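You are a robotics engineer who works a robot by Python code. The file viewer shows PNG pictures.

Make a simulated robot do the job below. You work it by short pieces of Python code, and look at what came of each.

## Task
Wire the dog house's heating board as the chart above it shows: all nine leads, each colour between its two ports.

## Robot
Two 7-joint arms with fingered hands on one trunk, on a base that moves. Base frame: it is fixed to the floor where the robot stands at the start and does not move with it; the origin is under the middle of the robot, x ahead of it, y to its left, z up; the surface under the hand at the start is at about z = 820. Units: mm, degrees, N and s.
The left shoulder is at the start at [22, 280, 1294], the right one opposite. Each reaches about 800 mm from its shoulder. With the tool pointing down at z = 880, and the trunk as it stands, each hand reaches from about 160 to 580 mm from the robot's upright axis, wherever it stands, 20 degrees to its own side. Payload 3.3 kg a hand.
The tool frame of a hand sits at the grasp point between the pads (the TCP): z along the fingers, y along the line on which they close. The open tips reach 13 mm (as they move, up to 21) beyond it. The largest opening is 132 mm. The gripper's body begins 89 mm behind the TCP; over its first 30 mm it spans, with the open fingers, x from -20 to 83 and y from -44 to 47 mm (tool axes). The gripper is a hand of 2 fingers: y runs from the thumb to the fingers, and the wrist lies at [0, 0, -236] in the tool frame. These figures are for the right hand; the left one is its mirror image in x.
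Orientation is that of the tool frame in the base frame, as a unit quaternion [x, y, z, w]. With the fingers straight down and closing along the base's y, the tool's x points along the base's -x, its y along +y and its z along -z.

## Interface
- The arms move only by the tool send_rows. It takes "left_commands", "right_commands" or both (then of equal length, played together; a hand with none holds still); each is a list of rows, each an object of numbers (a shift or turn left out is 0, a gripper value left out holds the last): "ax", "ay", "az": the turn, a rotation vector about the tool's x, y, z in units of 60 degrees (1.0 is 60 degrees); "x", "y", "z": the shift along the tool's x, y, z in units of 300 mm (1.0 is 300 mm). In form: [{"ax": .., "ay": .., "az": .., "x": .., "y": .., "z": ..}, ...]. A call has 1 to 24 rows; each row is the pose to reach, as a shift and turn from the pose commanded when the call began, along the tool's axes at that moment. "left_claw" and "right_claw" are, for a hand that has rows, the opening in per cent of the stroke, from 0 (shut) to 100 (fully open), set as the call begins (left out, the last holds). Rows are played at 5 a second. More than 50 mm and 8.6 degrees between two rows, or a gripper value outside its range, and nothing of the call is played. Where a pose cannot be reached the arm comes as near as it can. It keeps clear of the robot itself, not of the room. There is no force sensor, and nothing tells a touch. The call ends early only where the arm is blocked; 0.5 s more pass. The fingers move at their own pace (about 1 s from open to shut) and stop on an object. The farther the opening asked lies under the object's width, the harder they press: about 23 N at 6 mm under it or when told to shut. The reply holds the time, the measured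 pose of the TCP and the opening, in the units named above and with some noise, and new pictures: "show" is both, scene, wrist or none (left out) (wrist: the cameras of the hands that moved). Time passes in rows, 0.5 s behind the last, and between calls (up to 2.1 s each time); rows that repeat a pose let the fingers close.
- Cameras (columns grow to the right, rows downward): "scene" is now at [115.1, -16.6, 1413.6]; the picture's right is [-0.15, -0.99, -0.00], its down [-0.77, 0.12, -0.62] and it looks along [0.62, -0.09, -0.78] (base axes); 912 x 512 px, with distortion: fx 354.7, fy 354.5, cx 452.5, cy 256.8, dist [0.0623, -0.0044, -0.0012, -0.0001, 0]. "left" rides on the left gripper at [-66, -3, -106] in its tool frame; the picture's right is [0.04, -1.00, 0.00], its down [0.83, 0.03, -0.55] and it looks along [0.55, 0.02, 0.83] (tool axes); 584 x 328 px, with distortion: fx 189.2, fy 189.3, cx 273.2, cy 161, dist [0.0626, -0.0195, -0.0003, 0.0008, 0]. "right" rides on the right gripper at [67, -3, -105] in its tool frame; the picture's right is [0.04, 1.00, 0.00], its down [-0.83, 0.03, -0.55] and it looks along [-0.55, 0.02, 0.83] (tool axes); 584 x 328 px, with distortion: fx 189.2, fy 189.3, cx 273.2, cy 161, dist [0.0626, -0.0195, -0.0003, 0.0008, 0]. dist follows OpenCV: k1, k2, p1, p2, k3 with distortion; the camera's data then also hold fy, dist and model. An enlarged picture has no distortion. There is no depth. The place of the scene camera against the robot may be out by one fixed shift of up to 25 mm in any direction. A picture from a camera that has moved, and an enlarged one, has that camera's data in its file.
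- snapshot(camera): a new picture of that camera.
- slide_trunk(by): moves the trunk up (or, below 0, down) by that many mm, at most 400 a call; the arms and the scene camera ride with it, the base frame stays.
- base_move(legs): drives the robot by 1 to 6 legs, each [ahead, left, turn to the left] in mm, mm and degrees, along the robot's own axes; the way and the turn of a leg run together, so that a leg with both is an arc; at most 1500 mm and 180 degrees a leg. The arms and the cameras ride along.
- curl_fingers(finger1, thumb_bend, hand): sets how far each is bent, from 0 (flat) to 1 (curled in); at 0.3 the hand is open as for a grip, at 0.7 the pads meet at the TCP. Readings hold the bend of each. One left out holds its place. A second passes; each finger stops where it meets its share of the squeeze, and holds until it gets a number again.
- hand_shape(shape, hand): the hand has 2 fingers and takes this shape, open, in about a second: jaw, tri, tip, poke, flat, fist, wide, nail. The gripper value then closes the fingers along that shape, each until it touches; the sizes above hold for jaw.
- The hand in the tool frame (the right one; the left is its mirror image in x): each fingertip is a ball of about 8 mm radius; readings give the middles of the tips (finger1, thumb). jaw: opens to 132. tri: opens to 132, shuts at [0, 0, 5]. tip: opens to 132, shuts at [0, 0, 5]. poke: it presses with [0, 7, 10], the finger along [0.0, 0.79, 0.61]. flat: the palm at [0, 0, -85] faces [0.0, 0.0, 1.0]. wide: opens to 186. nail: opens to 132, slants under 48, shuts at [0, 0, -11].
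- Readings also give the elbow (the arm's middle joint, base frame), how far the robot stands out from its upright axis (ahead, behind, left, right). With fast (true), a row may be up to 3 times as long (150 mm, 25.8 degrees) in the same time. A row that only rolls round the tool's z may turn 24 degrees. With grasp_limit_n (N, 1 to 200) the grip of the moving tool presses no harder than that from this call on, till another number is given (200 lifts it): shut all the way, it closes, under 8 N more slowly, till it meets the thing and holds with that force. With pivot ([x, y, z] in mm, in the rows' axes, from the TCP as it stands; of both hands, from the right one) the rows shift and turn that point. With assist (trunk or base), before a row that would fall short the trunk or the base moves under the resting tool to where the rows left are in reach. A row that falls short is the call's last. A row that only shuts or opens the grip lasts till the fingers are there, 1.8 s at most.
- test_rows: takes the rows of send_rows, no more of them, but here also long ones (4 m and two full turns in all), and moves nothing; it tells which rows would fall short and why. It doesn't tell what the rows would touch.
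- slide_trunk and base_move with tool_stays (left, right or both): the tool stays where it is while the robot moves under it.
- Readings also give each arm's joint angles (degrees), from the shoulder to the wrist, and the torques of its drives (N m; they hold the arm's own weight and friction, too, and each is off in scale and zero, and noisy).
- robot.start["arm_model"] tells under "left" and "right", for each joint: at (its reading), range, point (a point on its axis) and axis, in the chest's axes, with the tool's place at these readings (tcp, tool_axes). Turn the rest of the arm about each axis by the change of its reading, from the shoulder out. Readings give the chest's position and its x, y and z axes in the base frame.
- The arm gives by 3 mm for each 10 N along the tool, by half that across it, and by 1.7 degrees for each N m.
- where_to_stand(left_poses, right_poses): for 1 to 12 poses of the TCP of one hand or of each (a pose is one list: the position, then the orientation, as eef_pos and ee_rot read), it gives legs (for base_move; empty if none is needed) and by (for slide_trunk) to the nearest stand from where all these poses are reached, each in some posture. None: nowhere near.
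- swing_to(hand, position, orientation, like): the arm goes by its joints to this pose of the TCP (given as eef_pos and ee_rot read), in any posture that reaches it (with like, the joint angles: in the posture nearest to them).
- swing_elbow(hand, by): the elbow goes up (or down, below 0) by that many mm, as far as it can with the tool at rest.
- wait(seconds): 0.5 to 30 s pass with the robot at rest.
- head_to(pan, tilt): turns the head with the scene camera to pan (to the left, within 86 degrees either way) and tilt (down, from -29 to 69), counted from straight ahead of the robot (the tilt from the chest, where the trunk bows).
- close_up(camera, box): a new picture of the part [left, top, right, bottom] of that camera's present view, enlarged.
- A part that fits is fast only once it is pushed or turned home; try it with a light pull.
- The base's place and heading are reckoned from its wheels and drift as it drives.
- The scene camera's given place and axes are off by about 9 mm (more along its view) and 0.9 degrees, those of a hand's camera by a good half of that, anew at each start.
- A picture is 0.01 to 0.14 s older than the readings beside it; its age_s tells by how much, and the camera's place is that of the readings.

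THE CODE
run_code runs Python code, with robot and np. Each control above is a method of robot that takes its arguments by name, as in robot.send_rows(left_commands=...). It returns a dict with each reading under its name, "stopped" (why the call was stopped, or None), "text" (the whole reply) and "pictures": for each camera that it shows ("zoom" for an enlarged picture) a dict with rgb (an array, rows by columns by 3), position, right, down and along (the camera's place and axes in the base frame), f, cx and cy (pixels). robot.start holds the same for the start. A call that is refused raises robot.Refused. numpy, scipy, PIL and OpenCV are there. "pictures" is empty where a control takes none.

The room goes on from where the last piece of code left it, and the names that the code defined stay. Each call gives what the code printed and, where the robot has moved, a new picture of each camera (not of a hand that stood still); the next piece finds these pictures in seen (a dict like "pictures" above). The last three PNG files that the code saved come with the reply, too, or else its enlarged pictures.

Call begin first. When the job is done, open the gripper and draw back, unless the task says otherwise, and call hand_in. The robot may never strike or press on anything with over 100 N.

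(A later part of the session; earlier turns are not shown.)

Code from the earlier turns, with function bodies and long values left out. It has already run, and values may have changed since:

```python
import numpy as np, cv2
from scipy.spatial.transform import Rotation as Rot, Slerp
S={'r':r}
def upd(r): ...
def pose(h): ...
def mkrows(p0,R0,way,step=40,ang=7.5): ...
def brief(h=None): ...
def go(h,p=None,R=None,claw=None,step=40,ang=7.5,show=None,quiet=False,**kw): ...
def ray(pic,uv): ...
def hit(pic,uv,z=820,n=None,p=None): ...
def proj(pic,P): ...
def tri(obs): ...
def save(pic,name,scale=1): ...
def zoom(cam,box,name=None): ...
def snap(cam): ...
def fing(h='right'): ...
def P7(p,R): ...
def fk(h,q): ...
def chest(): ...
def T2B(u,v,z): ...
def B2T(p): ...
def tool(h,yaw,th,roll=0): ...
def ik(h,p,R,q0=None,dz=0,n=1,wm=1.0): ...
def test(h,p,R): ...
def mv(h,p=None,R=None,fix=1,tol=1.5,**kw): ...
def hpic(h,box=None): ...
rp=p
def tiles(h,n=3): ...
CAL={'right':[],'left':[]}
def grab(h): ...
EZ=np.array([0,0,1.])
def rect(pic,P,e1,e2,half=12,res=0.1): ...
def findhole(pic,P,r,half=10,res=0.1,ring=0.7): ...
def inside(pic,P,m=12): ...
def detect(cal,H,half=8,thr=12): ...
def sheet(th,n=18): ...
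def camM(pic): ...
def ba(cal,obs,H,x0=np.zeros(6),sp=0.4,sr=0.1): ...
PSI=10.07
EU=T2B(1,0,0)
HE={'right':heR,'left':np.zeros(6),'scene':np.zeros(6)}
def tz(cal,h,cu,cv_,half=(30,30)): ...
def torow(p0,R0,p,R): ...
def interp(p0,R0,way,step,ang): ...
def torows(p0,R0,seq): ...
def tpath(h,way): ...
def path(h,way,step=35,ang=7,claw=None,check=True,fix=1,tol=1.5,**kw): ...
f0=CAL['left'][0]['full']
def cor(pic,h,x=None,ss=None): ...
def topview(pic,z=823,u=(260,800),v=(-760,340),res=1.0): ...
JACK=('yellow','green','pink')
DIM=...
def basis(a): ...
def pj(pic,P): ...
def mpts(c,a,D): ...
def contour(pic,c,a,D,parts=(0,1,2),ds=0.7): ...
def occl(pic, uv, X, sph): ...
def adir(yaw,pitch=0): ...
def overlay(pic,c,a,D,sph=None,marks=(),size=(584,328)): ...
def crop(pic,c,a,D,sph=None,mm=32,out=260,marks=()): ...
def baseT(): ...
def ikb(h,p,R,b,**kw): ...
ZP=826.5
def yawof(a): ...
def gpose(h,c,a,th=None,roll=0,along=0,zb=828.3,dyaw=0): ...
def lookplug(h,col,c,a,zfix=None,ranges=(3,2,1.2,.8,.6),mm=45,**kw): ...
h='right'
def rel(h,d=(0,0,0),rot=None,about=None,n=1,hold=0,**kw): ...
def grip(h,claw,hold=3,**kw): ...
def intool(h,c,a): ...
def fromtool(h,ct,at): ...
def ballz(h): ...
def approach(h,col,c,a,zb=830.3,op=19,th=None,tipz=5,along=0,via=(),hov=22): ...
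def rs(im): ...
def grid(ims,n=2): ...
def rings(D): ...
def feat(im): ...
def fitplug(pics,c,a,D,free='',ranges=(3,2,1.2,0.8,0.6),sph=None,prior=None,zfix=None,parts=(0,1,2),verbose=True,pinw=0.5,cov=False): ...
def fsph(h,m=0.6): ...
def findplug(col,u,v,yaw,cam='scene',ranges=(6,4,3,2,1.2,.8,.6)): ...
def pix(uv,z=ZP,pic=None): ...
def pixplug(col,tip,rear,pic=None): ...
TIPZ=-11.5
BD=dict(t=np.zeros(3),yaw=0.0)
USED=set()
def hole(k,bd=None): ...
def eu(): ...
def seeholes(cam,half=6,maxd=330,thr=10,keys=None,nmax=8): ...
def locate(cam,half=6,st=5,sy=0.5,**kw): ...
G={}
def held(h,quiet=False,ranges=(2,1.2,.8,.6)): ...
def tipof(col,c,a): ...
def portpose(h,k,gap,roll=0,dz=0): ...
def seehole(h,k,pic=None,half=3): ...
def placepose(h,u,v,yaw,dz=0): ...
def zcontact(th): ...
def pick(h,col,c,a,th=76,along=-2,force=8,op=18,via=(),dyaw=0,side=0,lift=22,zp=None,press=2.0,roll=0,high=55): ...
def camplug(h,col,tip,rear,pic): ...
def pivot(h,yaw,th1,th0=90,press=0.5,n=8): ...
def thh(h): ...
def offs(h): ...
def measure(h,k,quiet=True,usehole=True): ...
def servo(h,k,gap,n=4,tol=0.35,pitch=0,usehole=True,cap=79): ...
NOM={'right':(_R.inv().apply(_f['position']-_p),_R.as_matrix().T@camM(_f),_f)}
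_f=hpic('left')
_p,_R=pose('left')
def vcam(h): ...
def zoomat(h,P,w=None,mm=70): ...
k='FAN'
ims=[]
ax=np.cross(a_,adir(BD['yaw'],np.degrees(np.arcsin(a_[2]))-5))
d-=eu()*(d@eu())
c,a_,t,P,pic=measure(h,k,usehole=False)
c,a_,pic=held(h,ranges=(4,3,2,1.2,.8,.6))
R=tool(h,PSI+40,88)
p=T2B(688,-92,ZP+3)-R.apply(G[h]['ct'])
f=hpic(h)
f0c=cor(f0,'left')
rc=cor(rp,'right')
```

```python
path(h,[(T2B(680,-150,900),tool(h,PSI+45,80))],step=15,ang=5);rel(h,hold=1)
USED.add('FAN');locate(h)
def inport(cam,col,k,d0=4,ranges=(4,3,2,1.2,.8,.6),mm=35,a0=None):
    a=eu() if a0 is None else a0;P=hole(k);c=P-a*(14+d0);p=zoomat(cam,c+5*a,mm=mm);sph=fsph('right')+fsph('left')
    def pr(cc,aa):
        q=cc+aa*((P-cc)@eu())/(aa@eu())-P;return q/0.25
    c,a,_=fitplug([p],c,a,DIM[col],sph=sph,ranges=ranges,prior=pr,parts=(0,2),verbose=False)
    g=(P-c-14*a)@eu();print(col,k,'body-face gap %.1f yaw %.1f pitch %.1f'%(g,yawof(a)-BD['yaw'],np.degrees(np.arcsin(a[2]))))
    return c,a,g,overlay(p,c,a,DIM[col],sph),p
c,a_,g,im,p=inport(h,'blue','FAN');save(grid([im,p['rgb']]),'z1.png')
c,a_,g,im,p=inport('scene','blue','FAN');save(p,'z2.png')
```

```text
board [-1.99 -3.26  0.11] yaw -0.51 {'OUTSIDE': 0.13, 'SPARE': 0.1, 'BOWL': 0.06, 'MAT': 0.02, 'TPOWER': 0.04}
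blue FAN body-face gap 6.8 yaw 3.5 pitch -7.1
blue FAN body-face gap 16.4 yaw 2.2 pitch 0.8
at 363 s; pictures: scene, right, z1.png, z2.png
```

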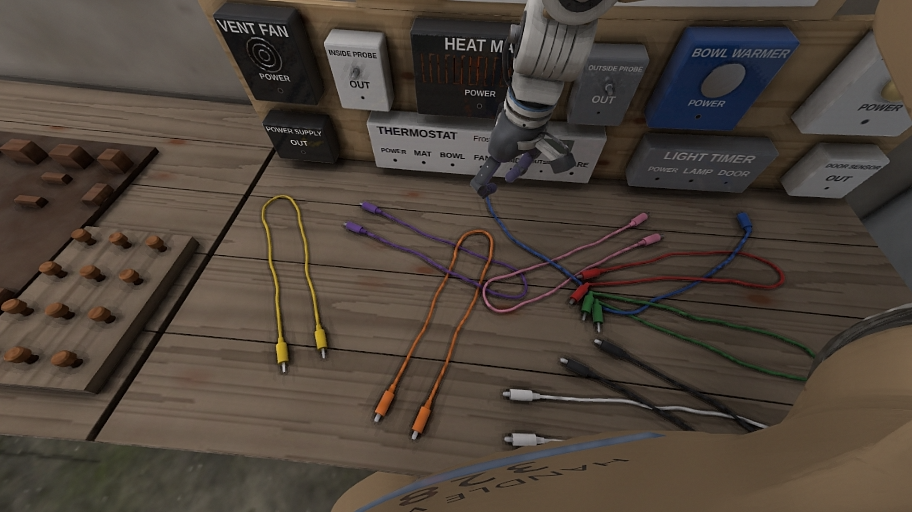

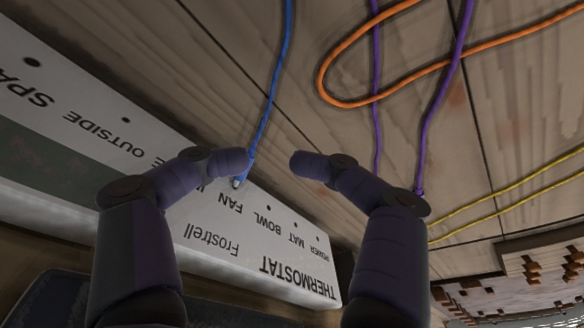

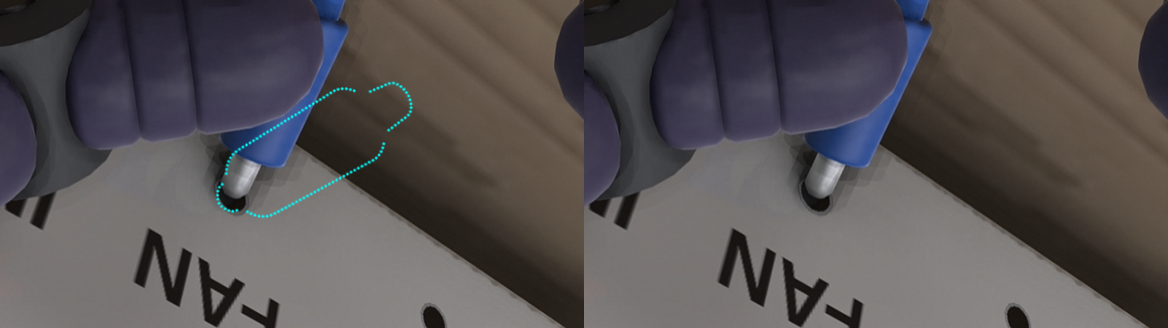

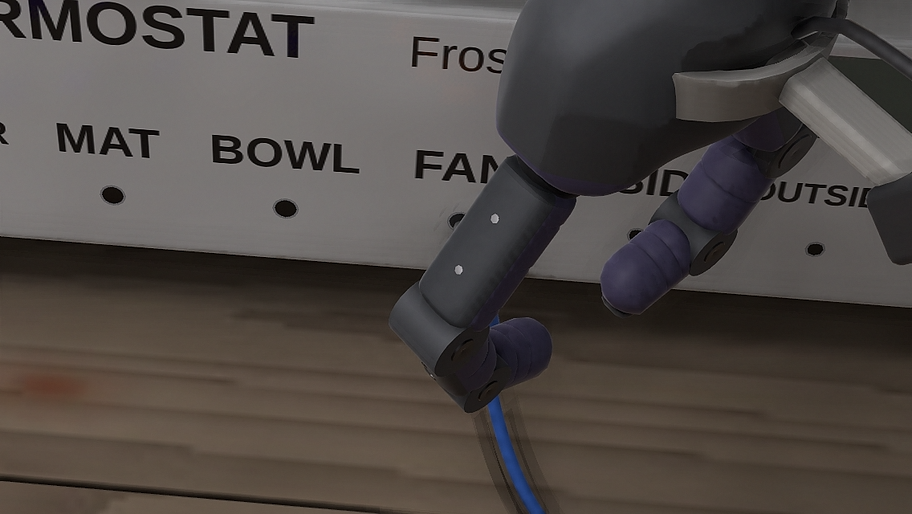

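```python
path(h,[(T2B(690,-200,880),tool(h,PSI+55,70))],step=15,ang=5,claw=45);rel(h,hold=2)
P=hole('FAN');p1=zoomat(h,P-15*eu()-[0,0,12],mm=45);p2=zoomat('scene',P-15*eu(),mm=30);save(p1,'z1.png',2);save(p2,'z2.png')
```

```text
at 367 s; pictures: scene, right, z1.png, z2.png
```

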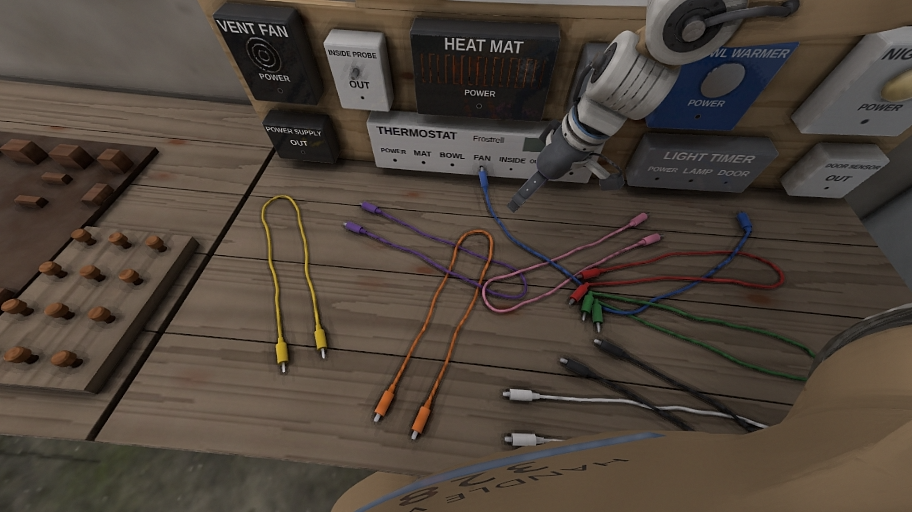

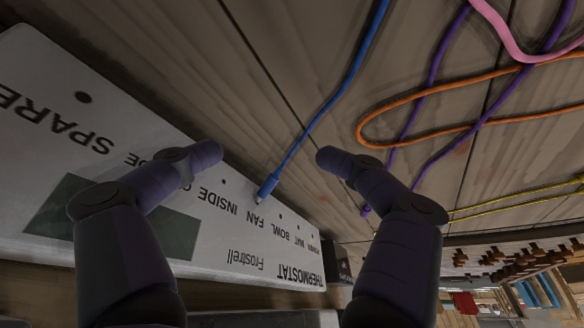

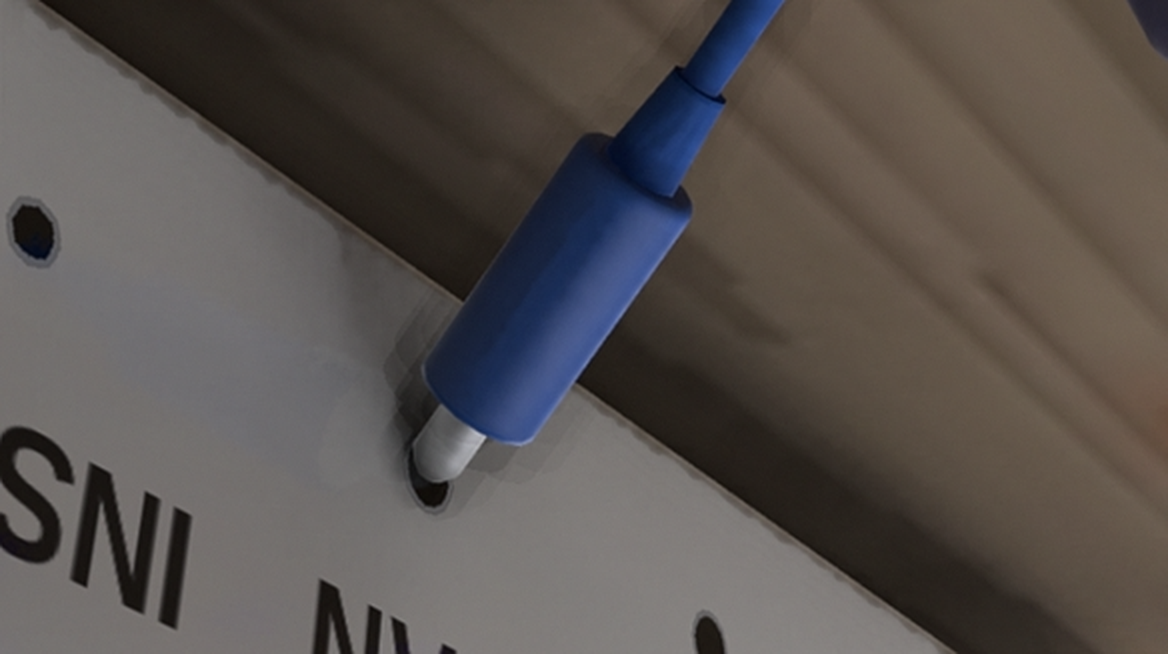

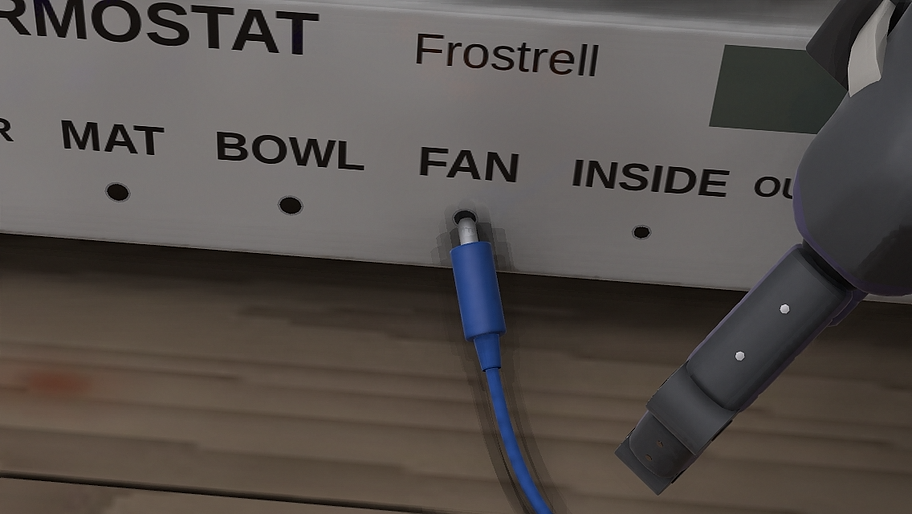

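```python
USED.discard('FAN');USED.add('FAN');locate(h);P=hole('FAN')
a0=adir(5,35);c0=P-[0,0,1.5]-23.3*a0
c,a_,D=fitplug([p1],c0,a0,DIM['blue'],ranges=(5,4,3,2,1.2,.8,.6));print(B2T(tipof('blue',c,a_)-P))
c2,a2,D=fitplug([p1],c,a_,DIM['blue'],free='R r1 r2');print(B2T(tipof('blue',c2,a2)-P))
bd0=dict(BD);ob=seeholes('scene',keys=['BOWL','INSIDE','MAT'])
dd=np.mean([hole(k)-hit(z,uv,n=eu(),p=hole(k)) for k,z,uv in ob],0);print('scene shift',B2T(dd));p2c=dict(p2);p2c['position']=p2['position']+dd
c3,a3,D=fitplug([p1,p2c],c,a_,DIM['blue'],free='R Lp');print(B2T(tipof('blue',c3,a3)-P))
save(grid([overlay(p,c3,a3,D) for p in (p1,p2c)]),'z1.png')
```

```text
board [-1.12 -4.51  0.1 ] yaw -0.45 {'SPARE': 0.02, 'INSIDE': 0.08, 'BOWL': 0.1, 'MAT': 0.04}
fit c [ 745.42 -122.13  851.52] yaw 17.9 pitch 31.6 {} n 206 inl 0.92
[ 2.11  2.49 -1.37]
fit c [ 741.71 -127.45  855.02] yaw 21.2 pitch 27.4 {'R': 6.22, 'r1': 3.73, 'r2': 2.79} n 193 inl 0.98
[-1.2  -1.45  0.65]
scene shift [-0.   -0.34 -0.18]
fit c [ 743.92 -124.31  852.98] yaw 17.6 pitch 31.9 {'R': 6.36, 'Lp': 8.7} n 405 inl 0.98
[0.58 0.19 0.19]
at 367 s; pictures: z1.png
```

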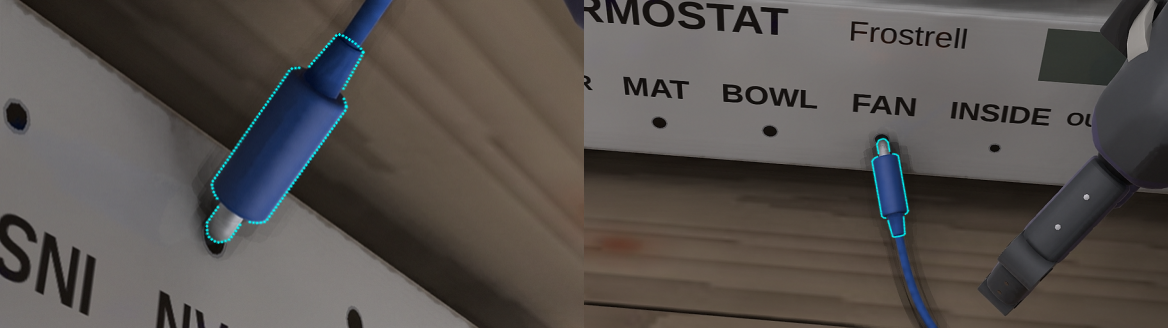

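```python
for hh in ('right','left'):
    ts=np.mean([d['R'].inv().apply(d['full']['position']-d['p']) for d in CAL[hh]],0)
    Mm=Rot.from_matrix([d['R'].as_matrix().T@camM(d['full']) for d in CAL[hh]]).mean().as_matrix()
    NOM[hh]=(ts,Mm,NOM[hh][2]);print(hh,ts)
def camtool(h):
    t,M,_=NOM[h];return t+M@HE[h][:3],M@Rot.from_rotvec(np.radians(HE[h][3:])).as_matrix()
def picpose(h,pic):
    # tool pose that belongs to a corrected hand picture
    t,M=camtool(h);R=camM(pic)@M.T;return pic['position']-R@t,Rot.from_matrix(R)
def picsph(h,pic,m=0.6):
    p,R=picpose(h,pic);out=[]
    for t in S['r'][h+'_fingertips']:
        t=np.array(t,float);t[0]=0;sg=np.sign(t[1])
        for d,r in (((0,0),8),((7,-3),8),((14,-6),8),((20,-9),9),((28,-23),9),((36,-37),11)):out.append((p+R.apply(t+np.array([0,sg*d[0],d[1]])),r+m))
    return out
def setheld(h,col,pic,c,a,D):
    p,R=picpose(h,pic);G[h]=dict(col=col,ct=R.inv().apply(c-p),at=R.inv().apply(a),D=D);G[h]['ax']=offs(h)[1]
def held(h,quiet=False,ranges=(2,1.2,.8,.6),sax=0.25,parts=(0,1,2)):
    g=G[h];c,a=fromtool(h,g['ct'],g['at']);pic=zoomat(h,c+1*a,mm=52);p,R=picpose(h,pic);c,a=p+R.apply(g['ct']),R.apply(g['at']);b=p+R.apply([0,0,TIPZ])
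    c,a,_=fitplug([pic],c,a,g['D'],sph=picsph(h,pic),ranges=ranges,verbose=False,parts=parts,prior=lambda cc,aa:[((cc-b)@aa-g['ax'])/sax])
    g['ct'],g['at']=R.inv().apply(c-p),R.inv().apply(a)
    if not quiet:print('  held: off %.1f ax %.1f y %.1f th %.1f yawrel %.1f w %.1f'%(*offs(h),g['ct'][1],np.degrees(np.arccos(g['at'][2])),np.degrees(np.arcsin(g['at'][1])),S['r'][h+'_width']))
    return c,a,pic
def ov(h,pic,c,a,marks=()):return overlay(pic,c,a,G[h]['D'],picsph(h,pic),marks=marks)
for c_ in DIM:DIM[c_].update(R=6.42,r1=3.92,r2=2.9,Lp=13.4 if c_ in JACK else 8.9)
Db=dict(DIM['blue'],R=6.36)
R=tool(h,PSI+8,46);b=c3-5*a3;p=b-TIPZ*R.apply([0,0,1]);print(B2T(b))
path(h,[(T2B(680,-160,885),tool(h,PSI+30,60)),(p-28*R.apply([0,0,1]),R)],claw=30,step=15,ang=5);grip(h,20)
pic=zoomat(h,c3,mm=52);c,a_,_=fitplug([pic],c3,a3,Db,sph=picsph(h,pic));im0=overlay(pic,c,a_,Db,picsph(h,pic))
b=c-5*a_;b=b+ray(pic,pj(pic,b)[0])*((c3-5*a3-b)@ray(pic,pj(pic,b)[0]));p=b-TIPZ*R.apply([0,0,1]);print(B2T(b))
p0,R0=pose(h);rel(h,p-p0,R*R0.inv(),n=5,hold=1);print(pose(h)[0]-p)
pic=zoomat(h,c3,mm=52);c,a_,_=fitplug([pic],c,a_,Db,sph=picsph(h,pic));setheld(h,'blue',pic,c,a_,Db);print(G[h]['ct'],offs(h))
save(grid([im0,ov(h,pic,c,a_)]),'z1.png')
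```

```text
right [  66.93   -2.11 -104.93]
left [ -66.32   -3.26 -105.81]
[ 739.87 -125.59  850.34]
fit c [ 741.28 -123.65  853.34] yaw 17.2 pitch 30.8 {} n 159 inl 0.99
[ 739.62 -124.59  849.97]
[ 0.7  -0.23  1.7 ]
fit c [ 740.82 -123.56  853.23] yaw 17.3 pitch 31.1 {} n 151 inl 0.98
[ -2.95   0.1  -11.34] (np.float64(-0.47133388546597754), np.float64(2.9038342096767047))
at 373 s; pictures: scene, right, z1.png
```

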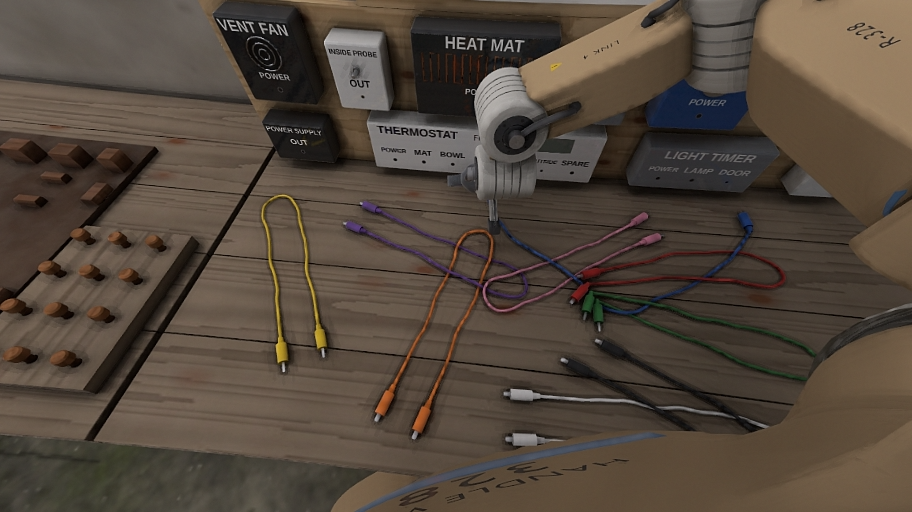

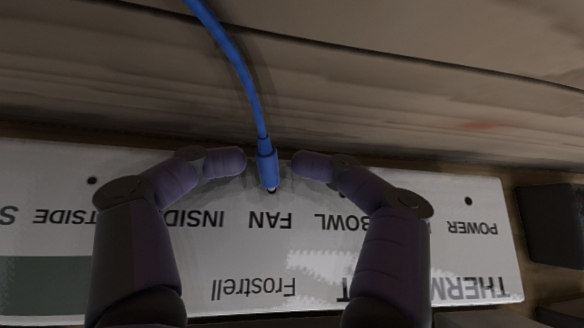

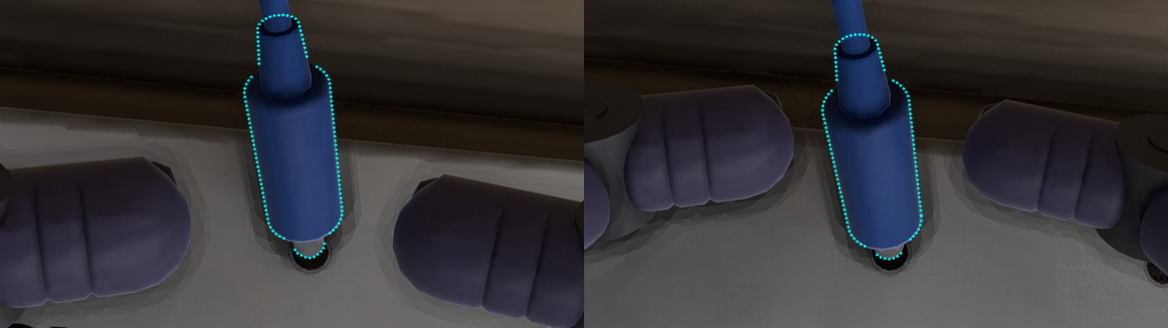

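```python
locate(h,st=1.5,sy=.3);P=hole('FAN')
def fitlean():
    global Db
    pic=zoomat(h,c,mm=52);c_,a2,Db=fitplug([pic],c,a_,Db,sph=picsph(h,pic),free='R r1 r2',prior=lambda cc,aa:[((cc+22.9*aa-P)@eu()-0.3)/0.1]);setheld(h,'blue',pic,c_,a2,Db);print(G[h]['ct'],offs(h));return c_,a2,pic
c,a_,pic=fitlean()
p0,R0=pose(h);o,ax=offs(h);n=np.cross(a_,R0.apply([0,1,0]));n*=np.sign(n@R0.apply([0,0,1]))
rel(h,n*o+a_*(ax-5)+R0.apply([0,G[h]['ct'][1]+0.8,0]),n=1,hold=2)
c,a_,pic=fitlean();ims=[ov(h,pic,c,a_)]
grip(h,0,hold=4,grasp_limit_n=12)
c,a_,pic=held(h,ranges=(4,3,2,1.2,.8,.6),sax=.5);ims.append(ov(h,pic,c,a_));save(grid(ims),'z1.png')
```

```text
board [-2.06 -3.98  0.27] yaw -0.26 {'OUTSIDE': 0.03, 'TPOWER': 0.07}
fit c [ 742.63 -123.32  852.88] yaw 17.6 pitch 32.0 {'R': 6.46, 'r1': 4.09, 'r2': 2.99} n 150 inl 0.97
[-4.03  0.09 -9.83] (np.float64(0.8361128990026455), np.float64(4.251114751593728))
fit c [ 742.31 -123.9   852.64] yaw 17.0 pitch 30.6 {'R': 6.32, 'r1': 3.98, 'r2': 2.94} n 147 inl 0.98
[ -3.74   0.19 -12.61] (np.float64(-1.8916169504746825), np.float64(3.3999984384165365))
  held: off -3.5 ax 3.6 y 0.6 th 74.4 yawrel 7.1 w 8.2
at 377 s; pictures: scene, right, z1.png
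```

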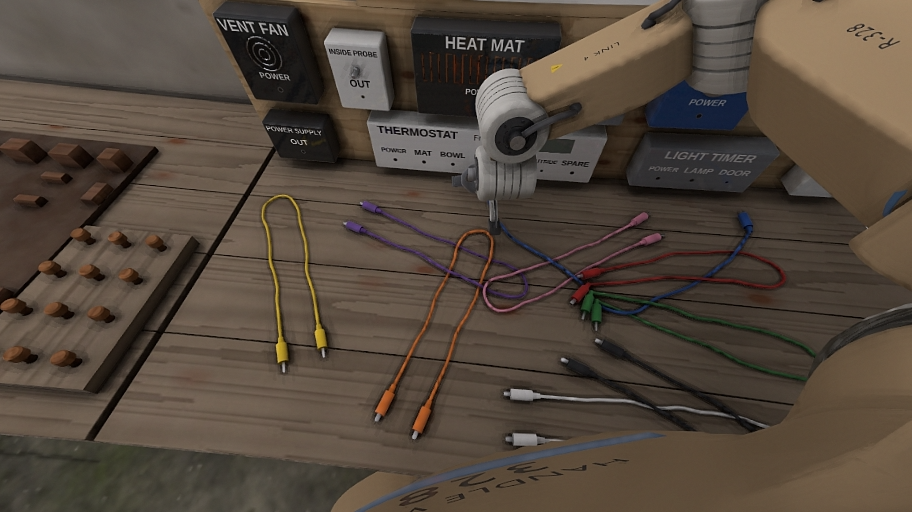

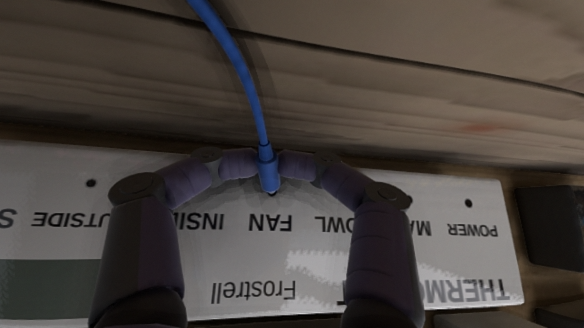

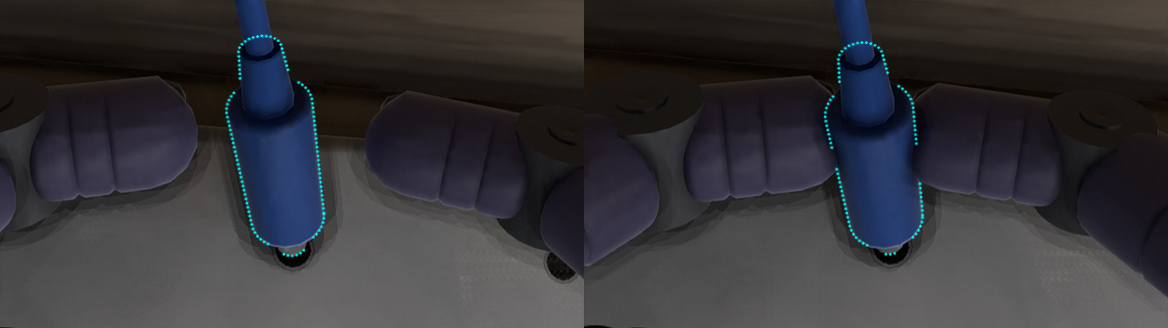

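```python
grip(h,16,hold=3)
c,a_,pic=fitlean();ims=[ov(h,pic,c,a_)]
for i in range(3):
    p0,R0=pose(h);o,ax=offs(h);n=np.cross(a_,R0.apply([0,1,0]));n*=np.sign(n@R0.apply([0,0,1]))
    if abs(o-0.8)<0.7:break
    rel(h,n*(o-0.8)*.8,n=1,hold=2);c,a_,pic=fitlean()
ims.append(ov(h,pic,c,a_))
grip(h,0,hold=4,grasp_limit_n=12)
c,a_,pic=held(h,ranges=(4,3,2,1.2,.8,.6),sax=.5);ims.append(ov(h,pic,c,a_));save(grid(ims),'z1.png')
```

```text
fit c [ 741.95 -124.75  854.37] yaw 17.2 pitch 28.6 {'R': 6.34, 'r1': 4.06, 'r2': 2.93} n 139 inl 0.99
[ -4.12   0.7  -13.66] (np.float64(-3.1124348700836846), np.float64(3.4962314009461135))
fit c [ 742.08 -124.27  854.45] yaw 17.4 pitch 29.2 {'R': 6.4, 'r1': 4.09, 'r2': 2.95} n 144 inl 0.99
[ -3.94  -0.59 -10.  ] (np.float64(0.4817448313112958), np.float64(4.0567671836887795))
  held: off -0.3 ax 4.5 y 2.3 th 75.0 yawrel 2.4 w 6.1
at 381 s; pictures: scene, z1.png
```

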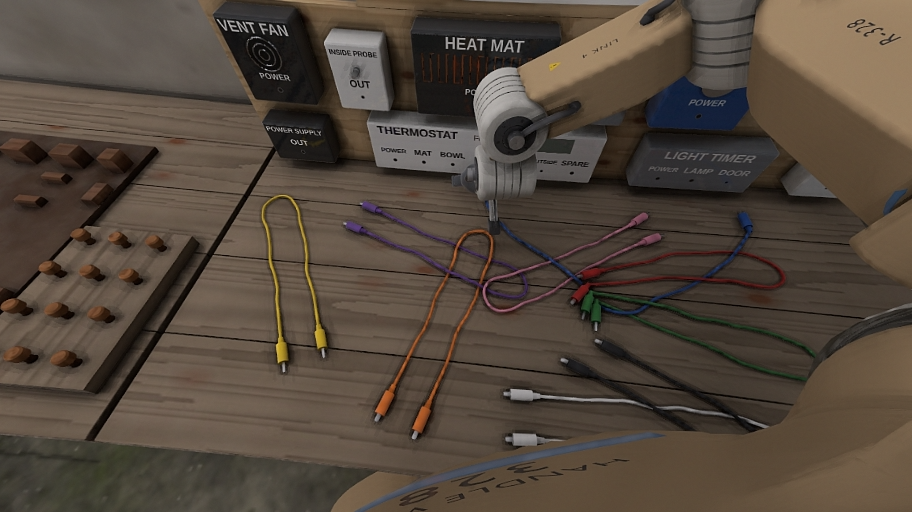

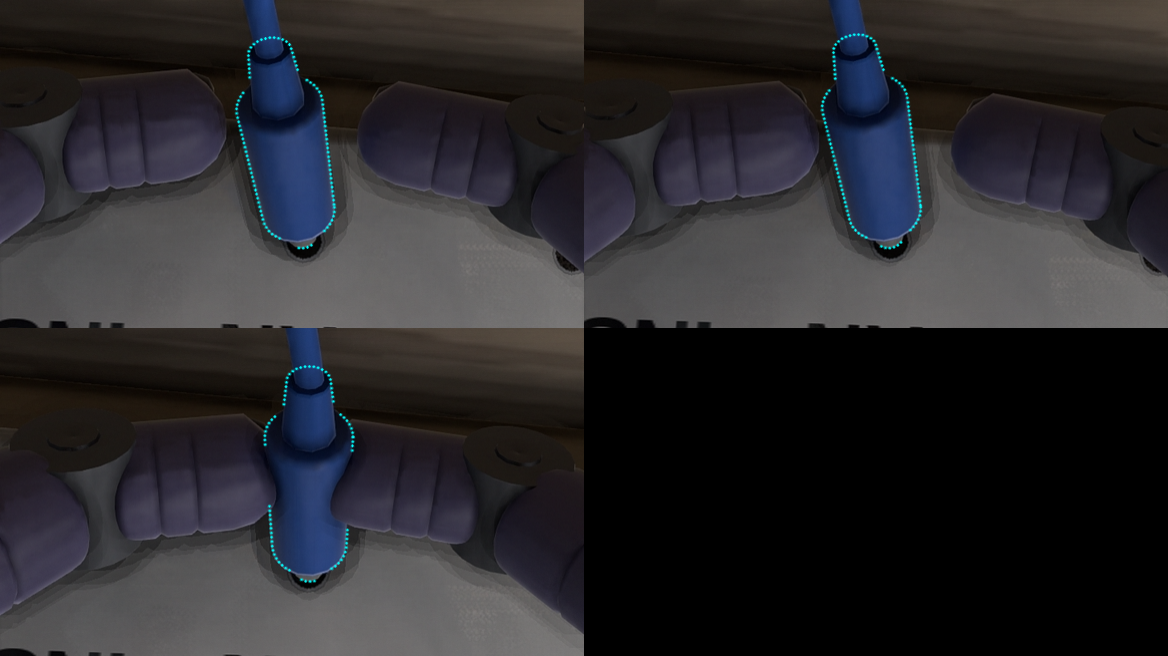

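```python
USED.discard('FAN')
def tipg(h,c,a):return c+a*(14+G[h]['D']['Lp'])
def measure(h,k,usehole=True,parts=(0,1,2),sax=0.25):
    g=G[h];c,a,pic=held(h,quiet=True,parts=parts,sax=sax);t=tipg(h,c,a);P=hole(k);seen_=False
    if usehole:
        P2,z=seehole(h,k,pic)
        if P2 is not None:seen_=True;BD['t']=BD['t']+(P2-P);P=P2
    e=B2T(P-t)
    print('  gap %.1f dv %.2f dz %.2f | yaw %.1f pitch %.1f | hole %d | off %.1f ax %.1f th %.1f hand %.1f w %.1f | tq %s'%(e[0],e[1],e[2],yawof(a)-BD['yaw'],np.degrees(np.arcsin(a[2])),seen_,*offs(h),np.degrees(np.arccos(g['at'][2])),thh(h),S['r'][h+'_width'],S['r'][h+'_joint torques'][:6]))
    return c,a,t,P,pic
def servo(h,k,gap,n=4,tol=0.35,pitch=0,usehole=True,cap=82,gain=1.0,parts=(0,1,2)):
    for i in range(n+1):
        c,a,t,P,pic=measure(h,k,usehole=usehole,parts=parts);pt=max(pitch,np.degrees(np.arccos(G[h]['at'][2]))-cap)
        ad=adir(BD['yaw'],pt);d=P-gap*eu()-t;ax=np.cross(a,ad);dt=B2T(d)
        if i==n or (abs(dt[0])<1.2 and np.hypot(dt[1],dt[2])<tol and np.degrees(np.linalg.norm(ax))<1.5):break
        rot=Rot.from_rotvec(ax) if np.degrees(np.linalg.norm(ax))>1.0 else None
        rel(h,d*(gain if np.linalg.norm(d)<2 else 1),rot,about=t,n=int(max(1,np.linalg.norm(d)/8,np.degrees(np.linalg.norm(ax))/2.5)),hold=1)
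    return ov(h,pic,c,a,marks=[P,t])
fing();rel(h,-14*a_*[1,1,0]-[0,0,1],n=3)
c,a_,pic=held(h);p,R=portpose(h,'FAN',14);path(h,[(p,R)],step=10,ang=5,fix=0);rel(h,hold=1)
ims=[servo(h,'FAN',9,n=1)];locate(h,st=1.5,sy=.3)
ims.append(servo(h,'FAN',6,n=2,tol=.5));ims.append(servo(h,'FAN',2,n=3,usehole=False,gain=.7));save(grid(ims),'z1.png');fing()
```

```text
nail w 6.1 tips [[0.0, 9.2, -11.1], [0.6, -10.8, -13.0]] bend [0.74, 0.88]
  held: off -0.4 ax 4.3 y 2.5 th 74.7 yawrel 2.0 w 5.1
  gap 14.7 dv -0.92 dz 0.27 | yaw 0.0 pitch 0.2 | hole 1 | off -0.3 ax 4.3 th 75.2 hand 74.9 w 5.0 | tq [18.22, -0.75, 4.01, -0.82, 0.05, -0.28]
  gap 8.0 dv 0.18 dz 0.61 | yaw 0.3 pitch 0.4 | hole 1 | off -0.2 ax 4.3 th 75.4 hand 75.0 w 5.0 | tq [18.61, -0.37, 4.07, -0.38, 0.08, -0.34]
board [-2.05 -4.8   0.63] yaw -0.39 {'FAN': 0.04, 'MAT': 0.02, 'TPOWER': 0.08}
  gap 8.3 dv 0.19 dz 0.46 | yaw 0.5 pitch 0.4 | hole 1 | off -0.2 ax 4.3 th 75.4 hand 75.0 w 5.0 | tq [18.61, -0.37, 4.07, -0.38, 0.08, -0.34]
  gap 5.1 dv 0.10 dz 0.81 | yaw 0.5 pitch 0.9 | hole 1 | off -0.2 ax 4.3 th 75.8 hand 75.0 w 5.0 | tq [18.94, -1.07, 3.96, -1.07, 0.11, -0.22]
  gap 5.8 dv -0.07 dz 0.13 | yaw 0.6 pitch 1.2 | hole 1 | off -0.2 ax 4.3 th 76.1 hand 74.9 w 5.0 | tq [18.7, -1.08, 4.04, -0.96, 0.04, -0.23]
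  gap 5.8 dv -0.07 dz 0.13 | yaw 0.6 pitch 1.2 | hole 0 | off -0.2 ax 4.3 th 76.1 hand 74.9 w 5.0 | tq [18.7, -1.08, 4.04, -0.96, 0.04, -0.23]
  gap 2.1 dv -0.74 dz 0.21 | yaw 0.6 pitch 1.8 | hole 0 | off -0.1 ax 4.3 th 77.9 hand 76.0 w 5.1 | tq [18.39, -1.12, 3.93, -1.0, 0.19, -0.29]
  gap 4.8 dv -1.02 dz -1.73 | yaw -0.2 pitch 0.8 | hole 0 | off -0.1 ax 4.3 th 78.5 hand 77.8 w 5.1 | tq [19.34, -0.99, 4.02, -1.11, -0.03, -0.16]
  gap 1.3 dv 0.92 dz 0.27 | yaw -0.0 pitch 1.2 | hole 0 | off -0.1 ax 4.3 th 78.9 hand 77.8 w 5.1 | tq [19.74, -0.33, 3.98, -0.66, -0.02, -0.18]
nail w 5.1 tips [[-0.4, 9.6, -11.6], [0.4, -11.3, -10.7]] bend [0.74, 0.59]
at 389 s; pictures: scene, right, z1.png
```

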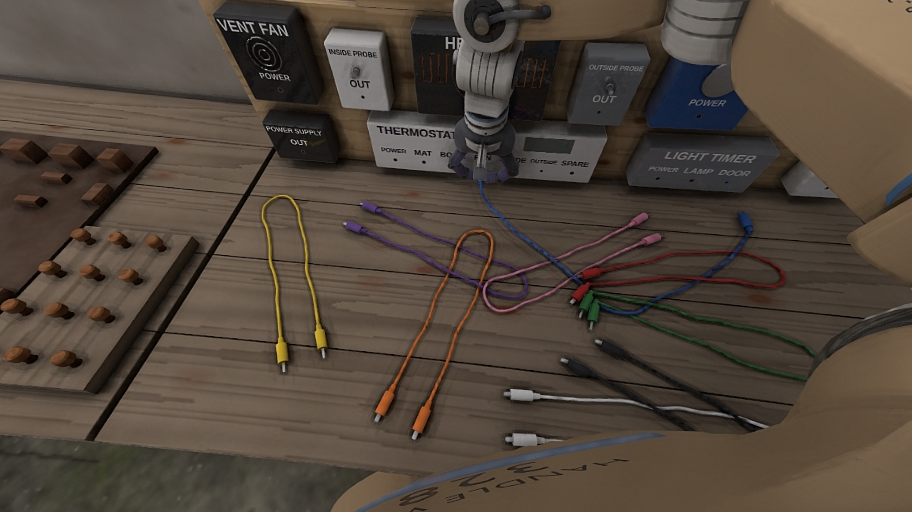

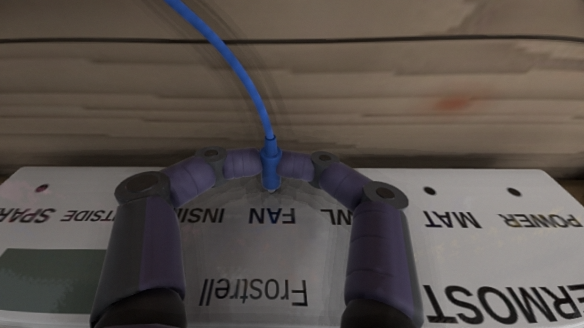

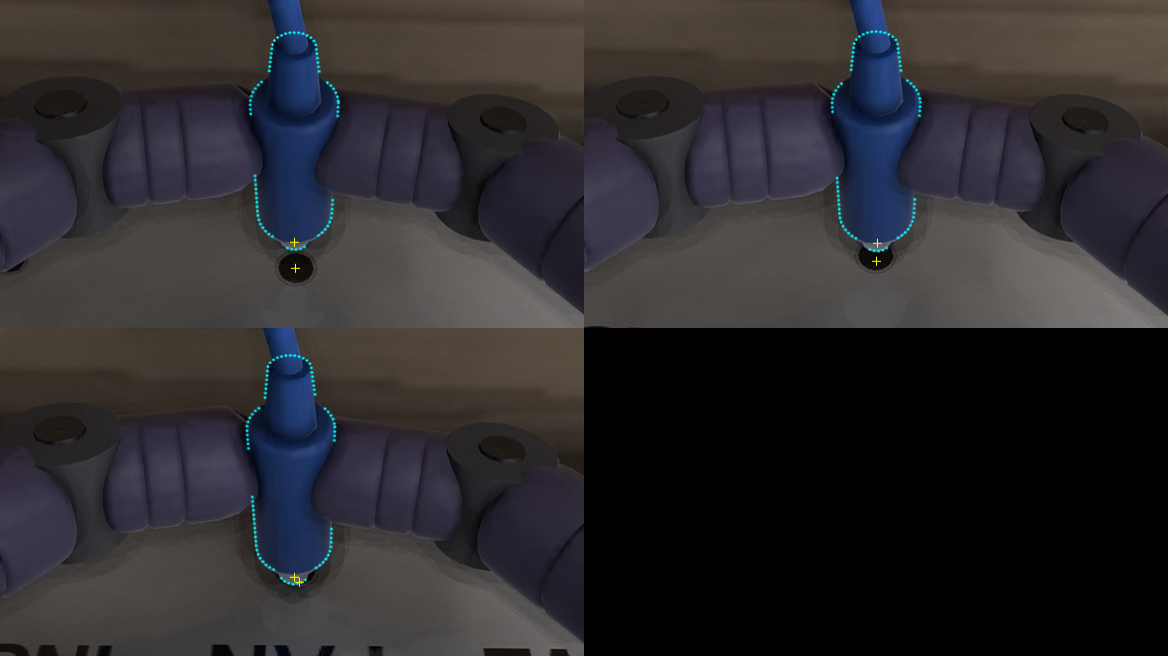

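```python
REF={}
def labelpic(h,k):return zoomat(h,hole(k)+[0,0,17],mm=42)
def ev_():return np.cross(EZ,eu())
def hp(im,res):
    g=np.log(im.astype(np.float32).mean(2)+15);g=cv2.GaussianBlur(g,(0,0),0.3/res);return g-cv2.GaussianBlur(g,(0,0),3/res)
LZ=21;LH=(21,10);LRES=0.2
def setref(h,k):
    z=labelpic(h,k);P,_=seehole(h,k,z)
    if P is None:print('no hole for ref');return None
    BD['t']=BD['t']+(P-hole(k));im,pts=rect(z,P+[0,0,LZ],-ev_(),-EZ,LH,LRES);REF[k]=hp(im,LRES);return im
def track(h,k,sd=1.0):
    z=labelpic(h,k);P=hole(k);T=REF[k];m=6
    im,_=rect(z,P+[0,0,LZ],-ev_(),-EZ,(LH[0]+m,LH[1]+m),LRES);b=10
    cc=cv2.matchTemplate(hp(im,LRES),T[b:-b,b:-b],cv2.TM_CCOEFF_NORMED);i,j=np.unravel_index(cc.argmax(),cc.shape)
    P1=P-ev_()*((j-b)*LRES-m)-EZ*((i-b)*LRES-m);vr=P1+[0,0,LZ]-z['position'];vr/=vr@eu()
    Tn=T[b:-b,b:-b];Tn=(Tn-Tn.mean())/Tn.std()
    def PP(x):return P1+vr*x[0]+ev_()*x[1]+EZ*x[2]
    def f(x):
        g=hp(rect(z,PP(x)+[0,0,LZ],-ev_(),-EZ,LH,LRES)[0],LRES)[b:-b,b:-b];g=(g-g.mean())/g.std();return np.r_[(g-Tn)[::2,::2].ravel()*0.5,x[0]/sd]
    x=np.zeros(3)
    for it in range(4):
        r0=f(x);J=np.stack([(f(x+e)-f(x-e))/(2*np.linalg.norm(e)) for e in np.diag([.6,.12,.12])],1);x=x-np.linalg.lstsq(J,r0,rcond=None)[0]
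    BD['t']=BD['t']+(PP(x)-P);return cc.max(),B2T(PP(x)-P)
def measure(h,k,usehole=True,parts=(0,1,2),sax=0.25):
    g=G[h];c,a,pic=held(h,quiet=True,parts=parts,sax=sax);t=tipg(h,c,a);P=hole(k);info=''
    if k in REF:
        q,d=track(h,k);P=hole(k);info='trk %.2f %s'%(q,d.round(1))
    elif usehole:
        P2,z=seehole(h,k,pic)
        if P2 is not None:info='hole';BD['t']=BD['t']+(P2-P);P=P2
    e=B2T(P-t)
    print('  gap %.1f dv %.2f dz %.2f | yaw %.1f pitch %.1f | %s | off %.1f ax %.1f th %.1f hand %.1f w %.1f | tq %s'%(e[0],e[1],e[2],yawof(a)-BD['yaw'],np.degrees(np.arcsin(a[2])),info,*offs(h),np.degrees(np.arccos(g['at'][2])),thh(h),S['r'][h+'_width'],S['r'][h+'_joint torques'][:6]))
    return c,a,t,P,pic
rel(h,-7*eu(),n=2,hold=1,grasp_limit_n=18,right_claw=0)
locate(h,st=1.5,sy=.3);ims=[setref(h,'FAN')]
ims.append(servo(h,'FAN',2.5,n=4,gain=.8,tol=.4));save(grid(ims),'z1.png');fing()
```

```text
board [-1.84 -3.99  0.33] yaw -0.46 {'MAT': 0.04, 'TPOWER': 0.09}
no hole for ref
  gap 6.9 dv 0.76 dz -2.05 | yaw -0.8 pitch 1.6 |  | off -0.3 ax 4.4 th 79.2 hand 77.7 w 4.5 | tq [18.61, -0.45, 4.02, -0.97, -0.02, -0.13]
  gap 1.5 dv 0.15 dz -1.05 | yaw 0.4 pitch 0.0 |  | off -0.3 ax 4.4 th 79.3 hand 79.4 w 4.4 | tq [18.42, -1.1, 3.84, -1.46, 0.18, -0.28]
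  gap 3.6 dv 0.42 dz 1.75 | yaw 0.2 pitch -0.1 | hole | off -0.3 ax 4.4 th 79.2 hand 79.2 w 4.4 | tq [18.66, -0.34, 4.04, -0.66, 0.09, -0.23]
  gap 2.7 dv -0.36 dz -0.28 | yaw 0.3 pitch 0.1 |  | off -0.3 ax 4.4 th 79.4 hand 79.3 w 4.4 | tq [19.43, -1.0, 3.7, -1.09, -0.01, -0.13]
  gap 2.0 dv 0.38 dz -0.99 | yaw 0.2 pitch 0.1 |  | off -0.3 ax 4.4 th 79.3 hand 79.2 w 4.4 | tq [18.74, -0.51, 3.82, -1.05, 0.07, -0.15]
Traceback (most recent call last):
  File "code68", line 37, in <module>
    ims.append(servo(h,'FAN',2.5,n=4,gain=.8,tol=.4));save(grid(ims),'z1.png');fing()
                                                           ~~~~^^^^^
  File "code38", line 23, in grid
    def grid(ims,n=2):return sheet([rs(i) for i in ims],n)
                                    ~~^^^
  File "code38", line 22, in rs
    def rs(im):return cv2.resize(im,(584,328))
                      ~~~~~~~~~~^^^^^^^^^^^^^^
cv2.error: OpenCV(4.12.0) /io/opencv/modules/imgproc/src/resize.cpp:4208: error: (-215:Assertion failed) !ssize.empty() in function 'resize'
at 395 s; pictures: scene, 1177_zoom.png, 1179_zoom.png, 1181_zoom.png
```

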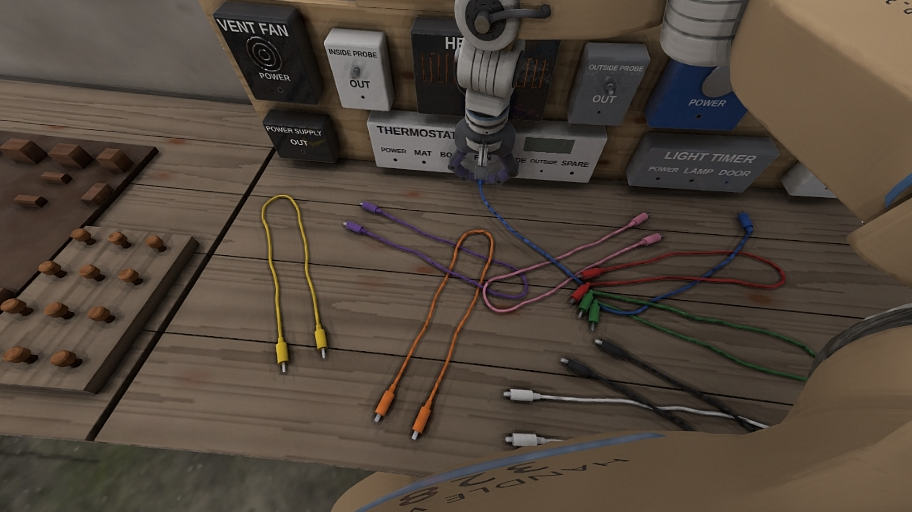

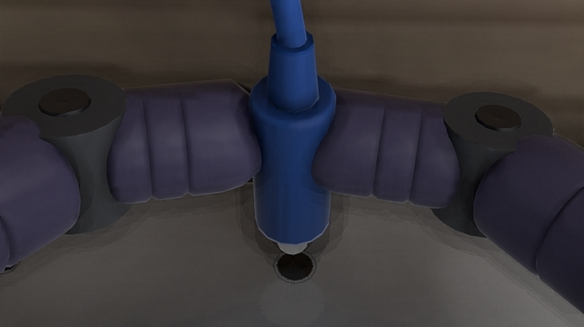

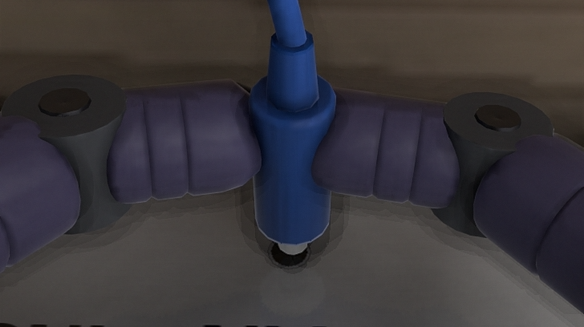

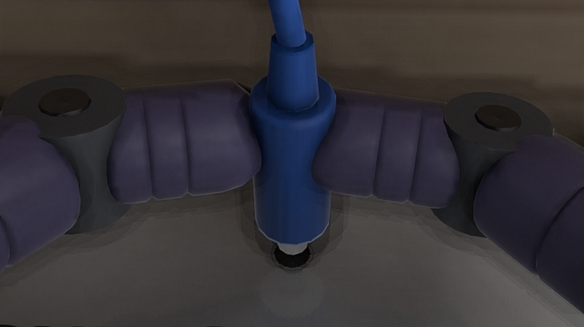

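```python
rel(h,-10*eu(),n=2,hold=1)
locate(h,st=1.5,sy=.3);im=setref(h,'FAN');assert im is not None
ims=[im,labelpic(h,'FAN')['rgb']]
ims.append(servo(h,'FAN',2.5,n=4,gain=.8,tol=.4));save(grid(ims),'z1.png');fing()
```

```text
board [-1.21 -4.75 -0.15] yaw -0.47 {'FAN': 0.04, 'MAT': 0.03, 'TPOWER': 0.02}
  gap 13.4 dv 0.06 dz -1.11 | yaw -0.1 pitch 0.1 | trk 1.00 [ 0.  0. -0.] | off -0.4 ax 4.3 th 79.2 hand 79.2 w 4.4 | tq [18.33, -0.36, 4.04, -0.7, -0.03, -0.15]
  gap 2.3 dv -1.64 dz -0.52 | yaw 0.3 pitch 0.2 | trk 0.99 [-0.3  0.1 -0.1] | off -0.3 ax 4.4 th 79.5 hand 79.3 w 4.4 | tq [18.88, -0.36, 3.92, -0.59, 0.16, -0.27]
  gap 2.7 dv 0.50 dz -0.08 | yaw 0.2 pitch 0.3 | trk 0.99 [-0.1  2.   0.8] | off -0.3 ax 4.4 th 79.6 hand 79.2 w 4.4 | tq [18.54, -1.1, 3.73, -1.17, 0.18, -0.07]
  gap 2.7 dv 0.36 dz 0.32 | yaw 0.2 pitch 0.3 | trk 0.99 [0.  0.1 0.1] | off -0.3 ax 4.4 th 79.6 hand 79.2 w 4.4 | tq [18.88, -0.92, 3.86, -0.91, 0.07, -0.17]
  gap 1.7 dv 0.02 dz 0.82 | yaw 0.2 pitch 0.3 | trk 0.98 [ 1.  -1.1  0.4] | off -0.3 ax 4.4 th 79.6 hand 79.3 w 4.4 | tq [18.92, -0.69, 3.87, -0.49, 0.06, -0.23]
nail w 4.4 tips [[-0.4, 9.6, -11.6], [-0.7, -11.6, -12.7]] bend [0.74, 0.59]
at 399 s; pictures: scene, z1.png
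```

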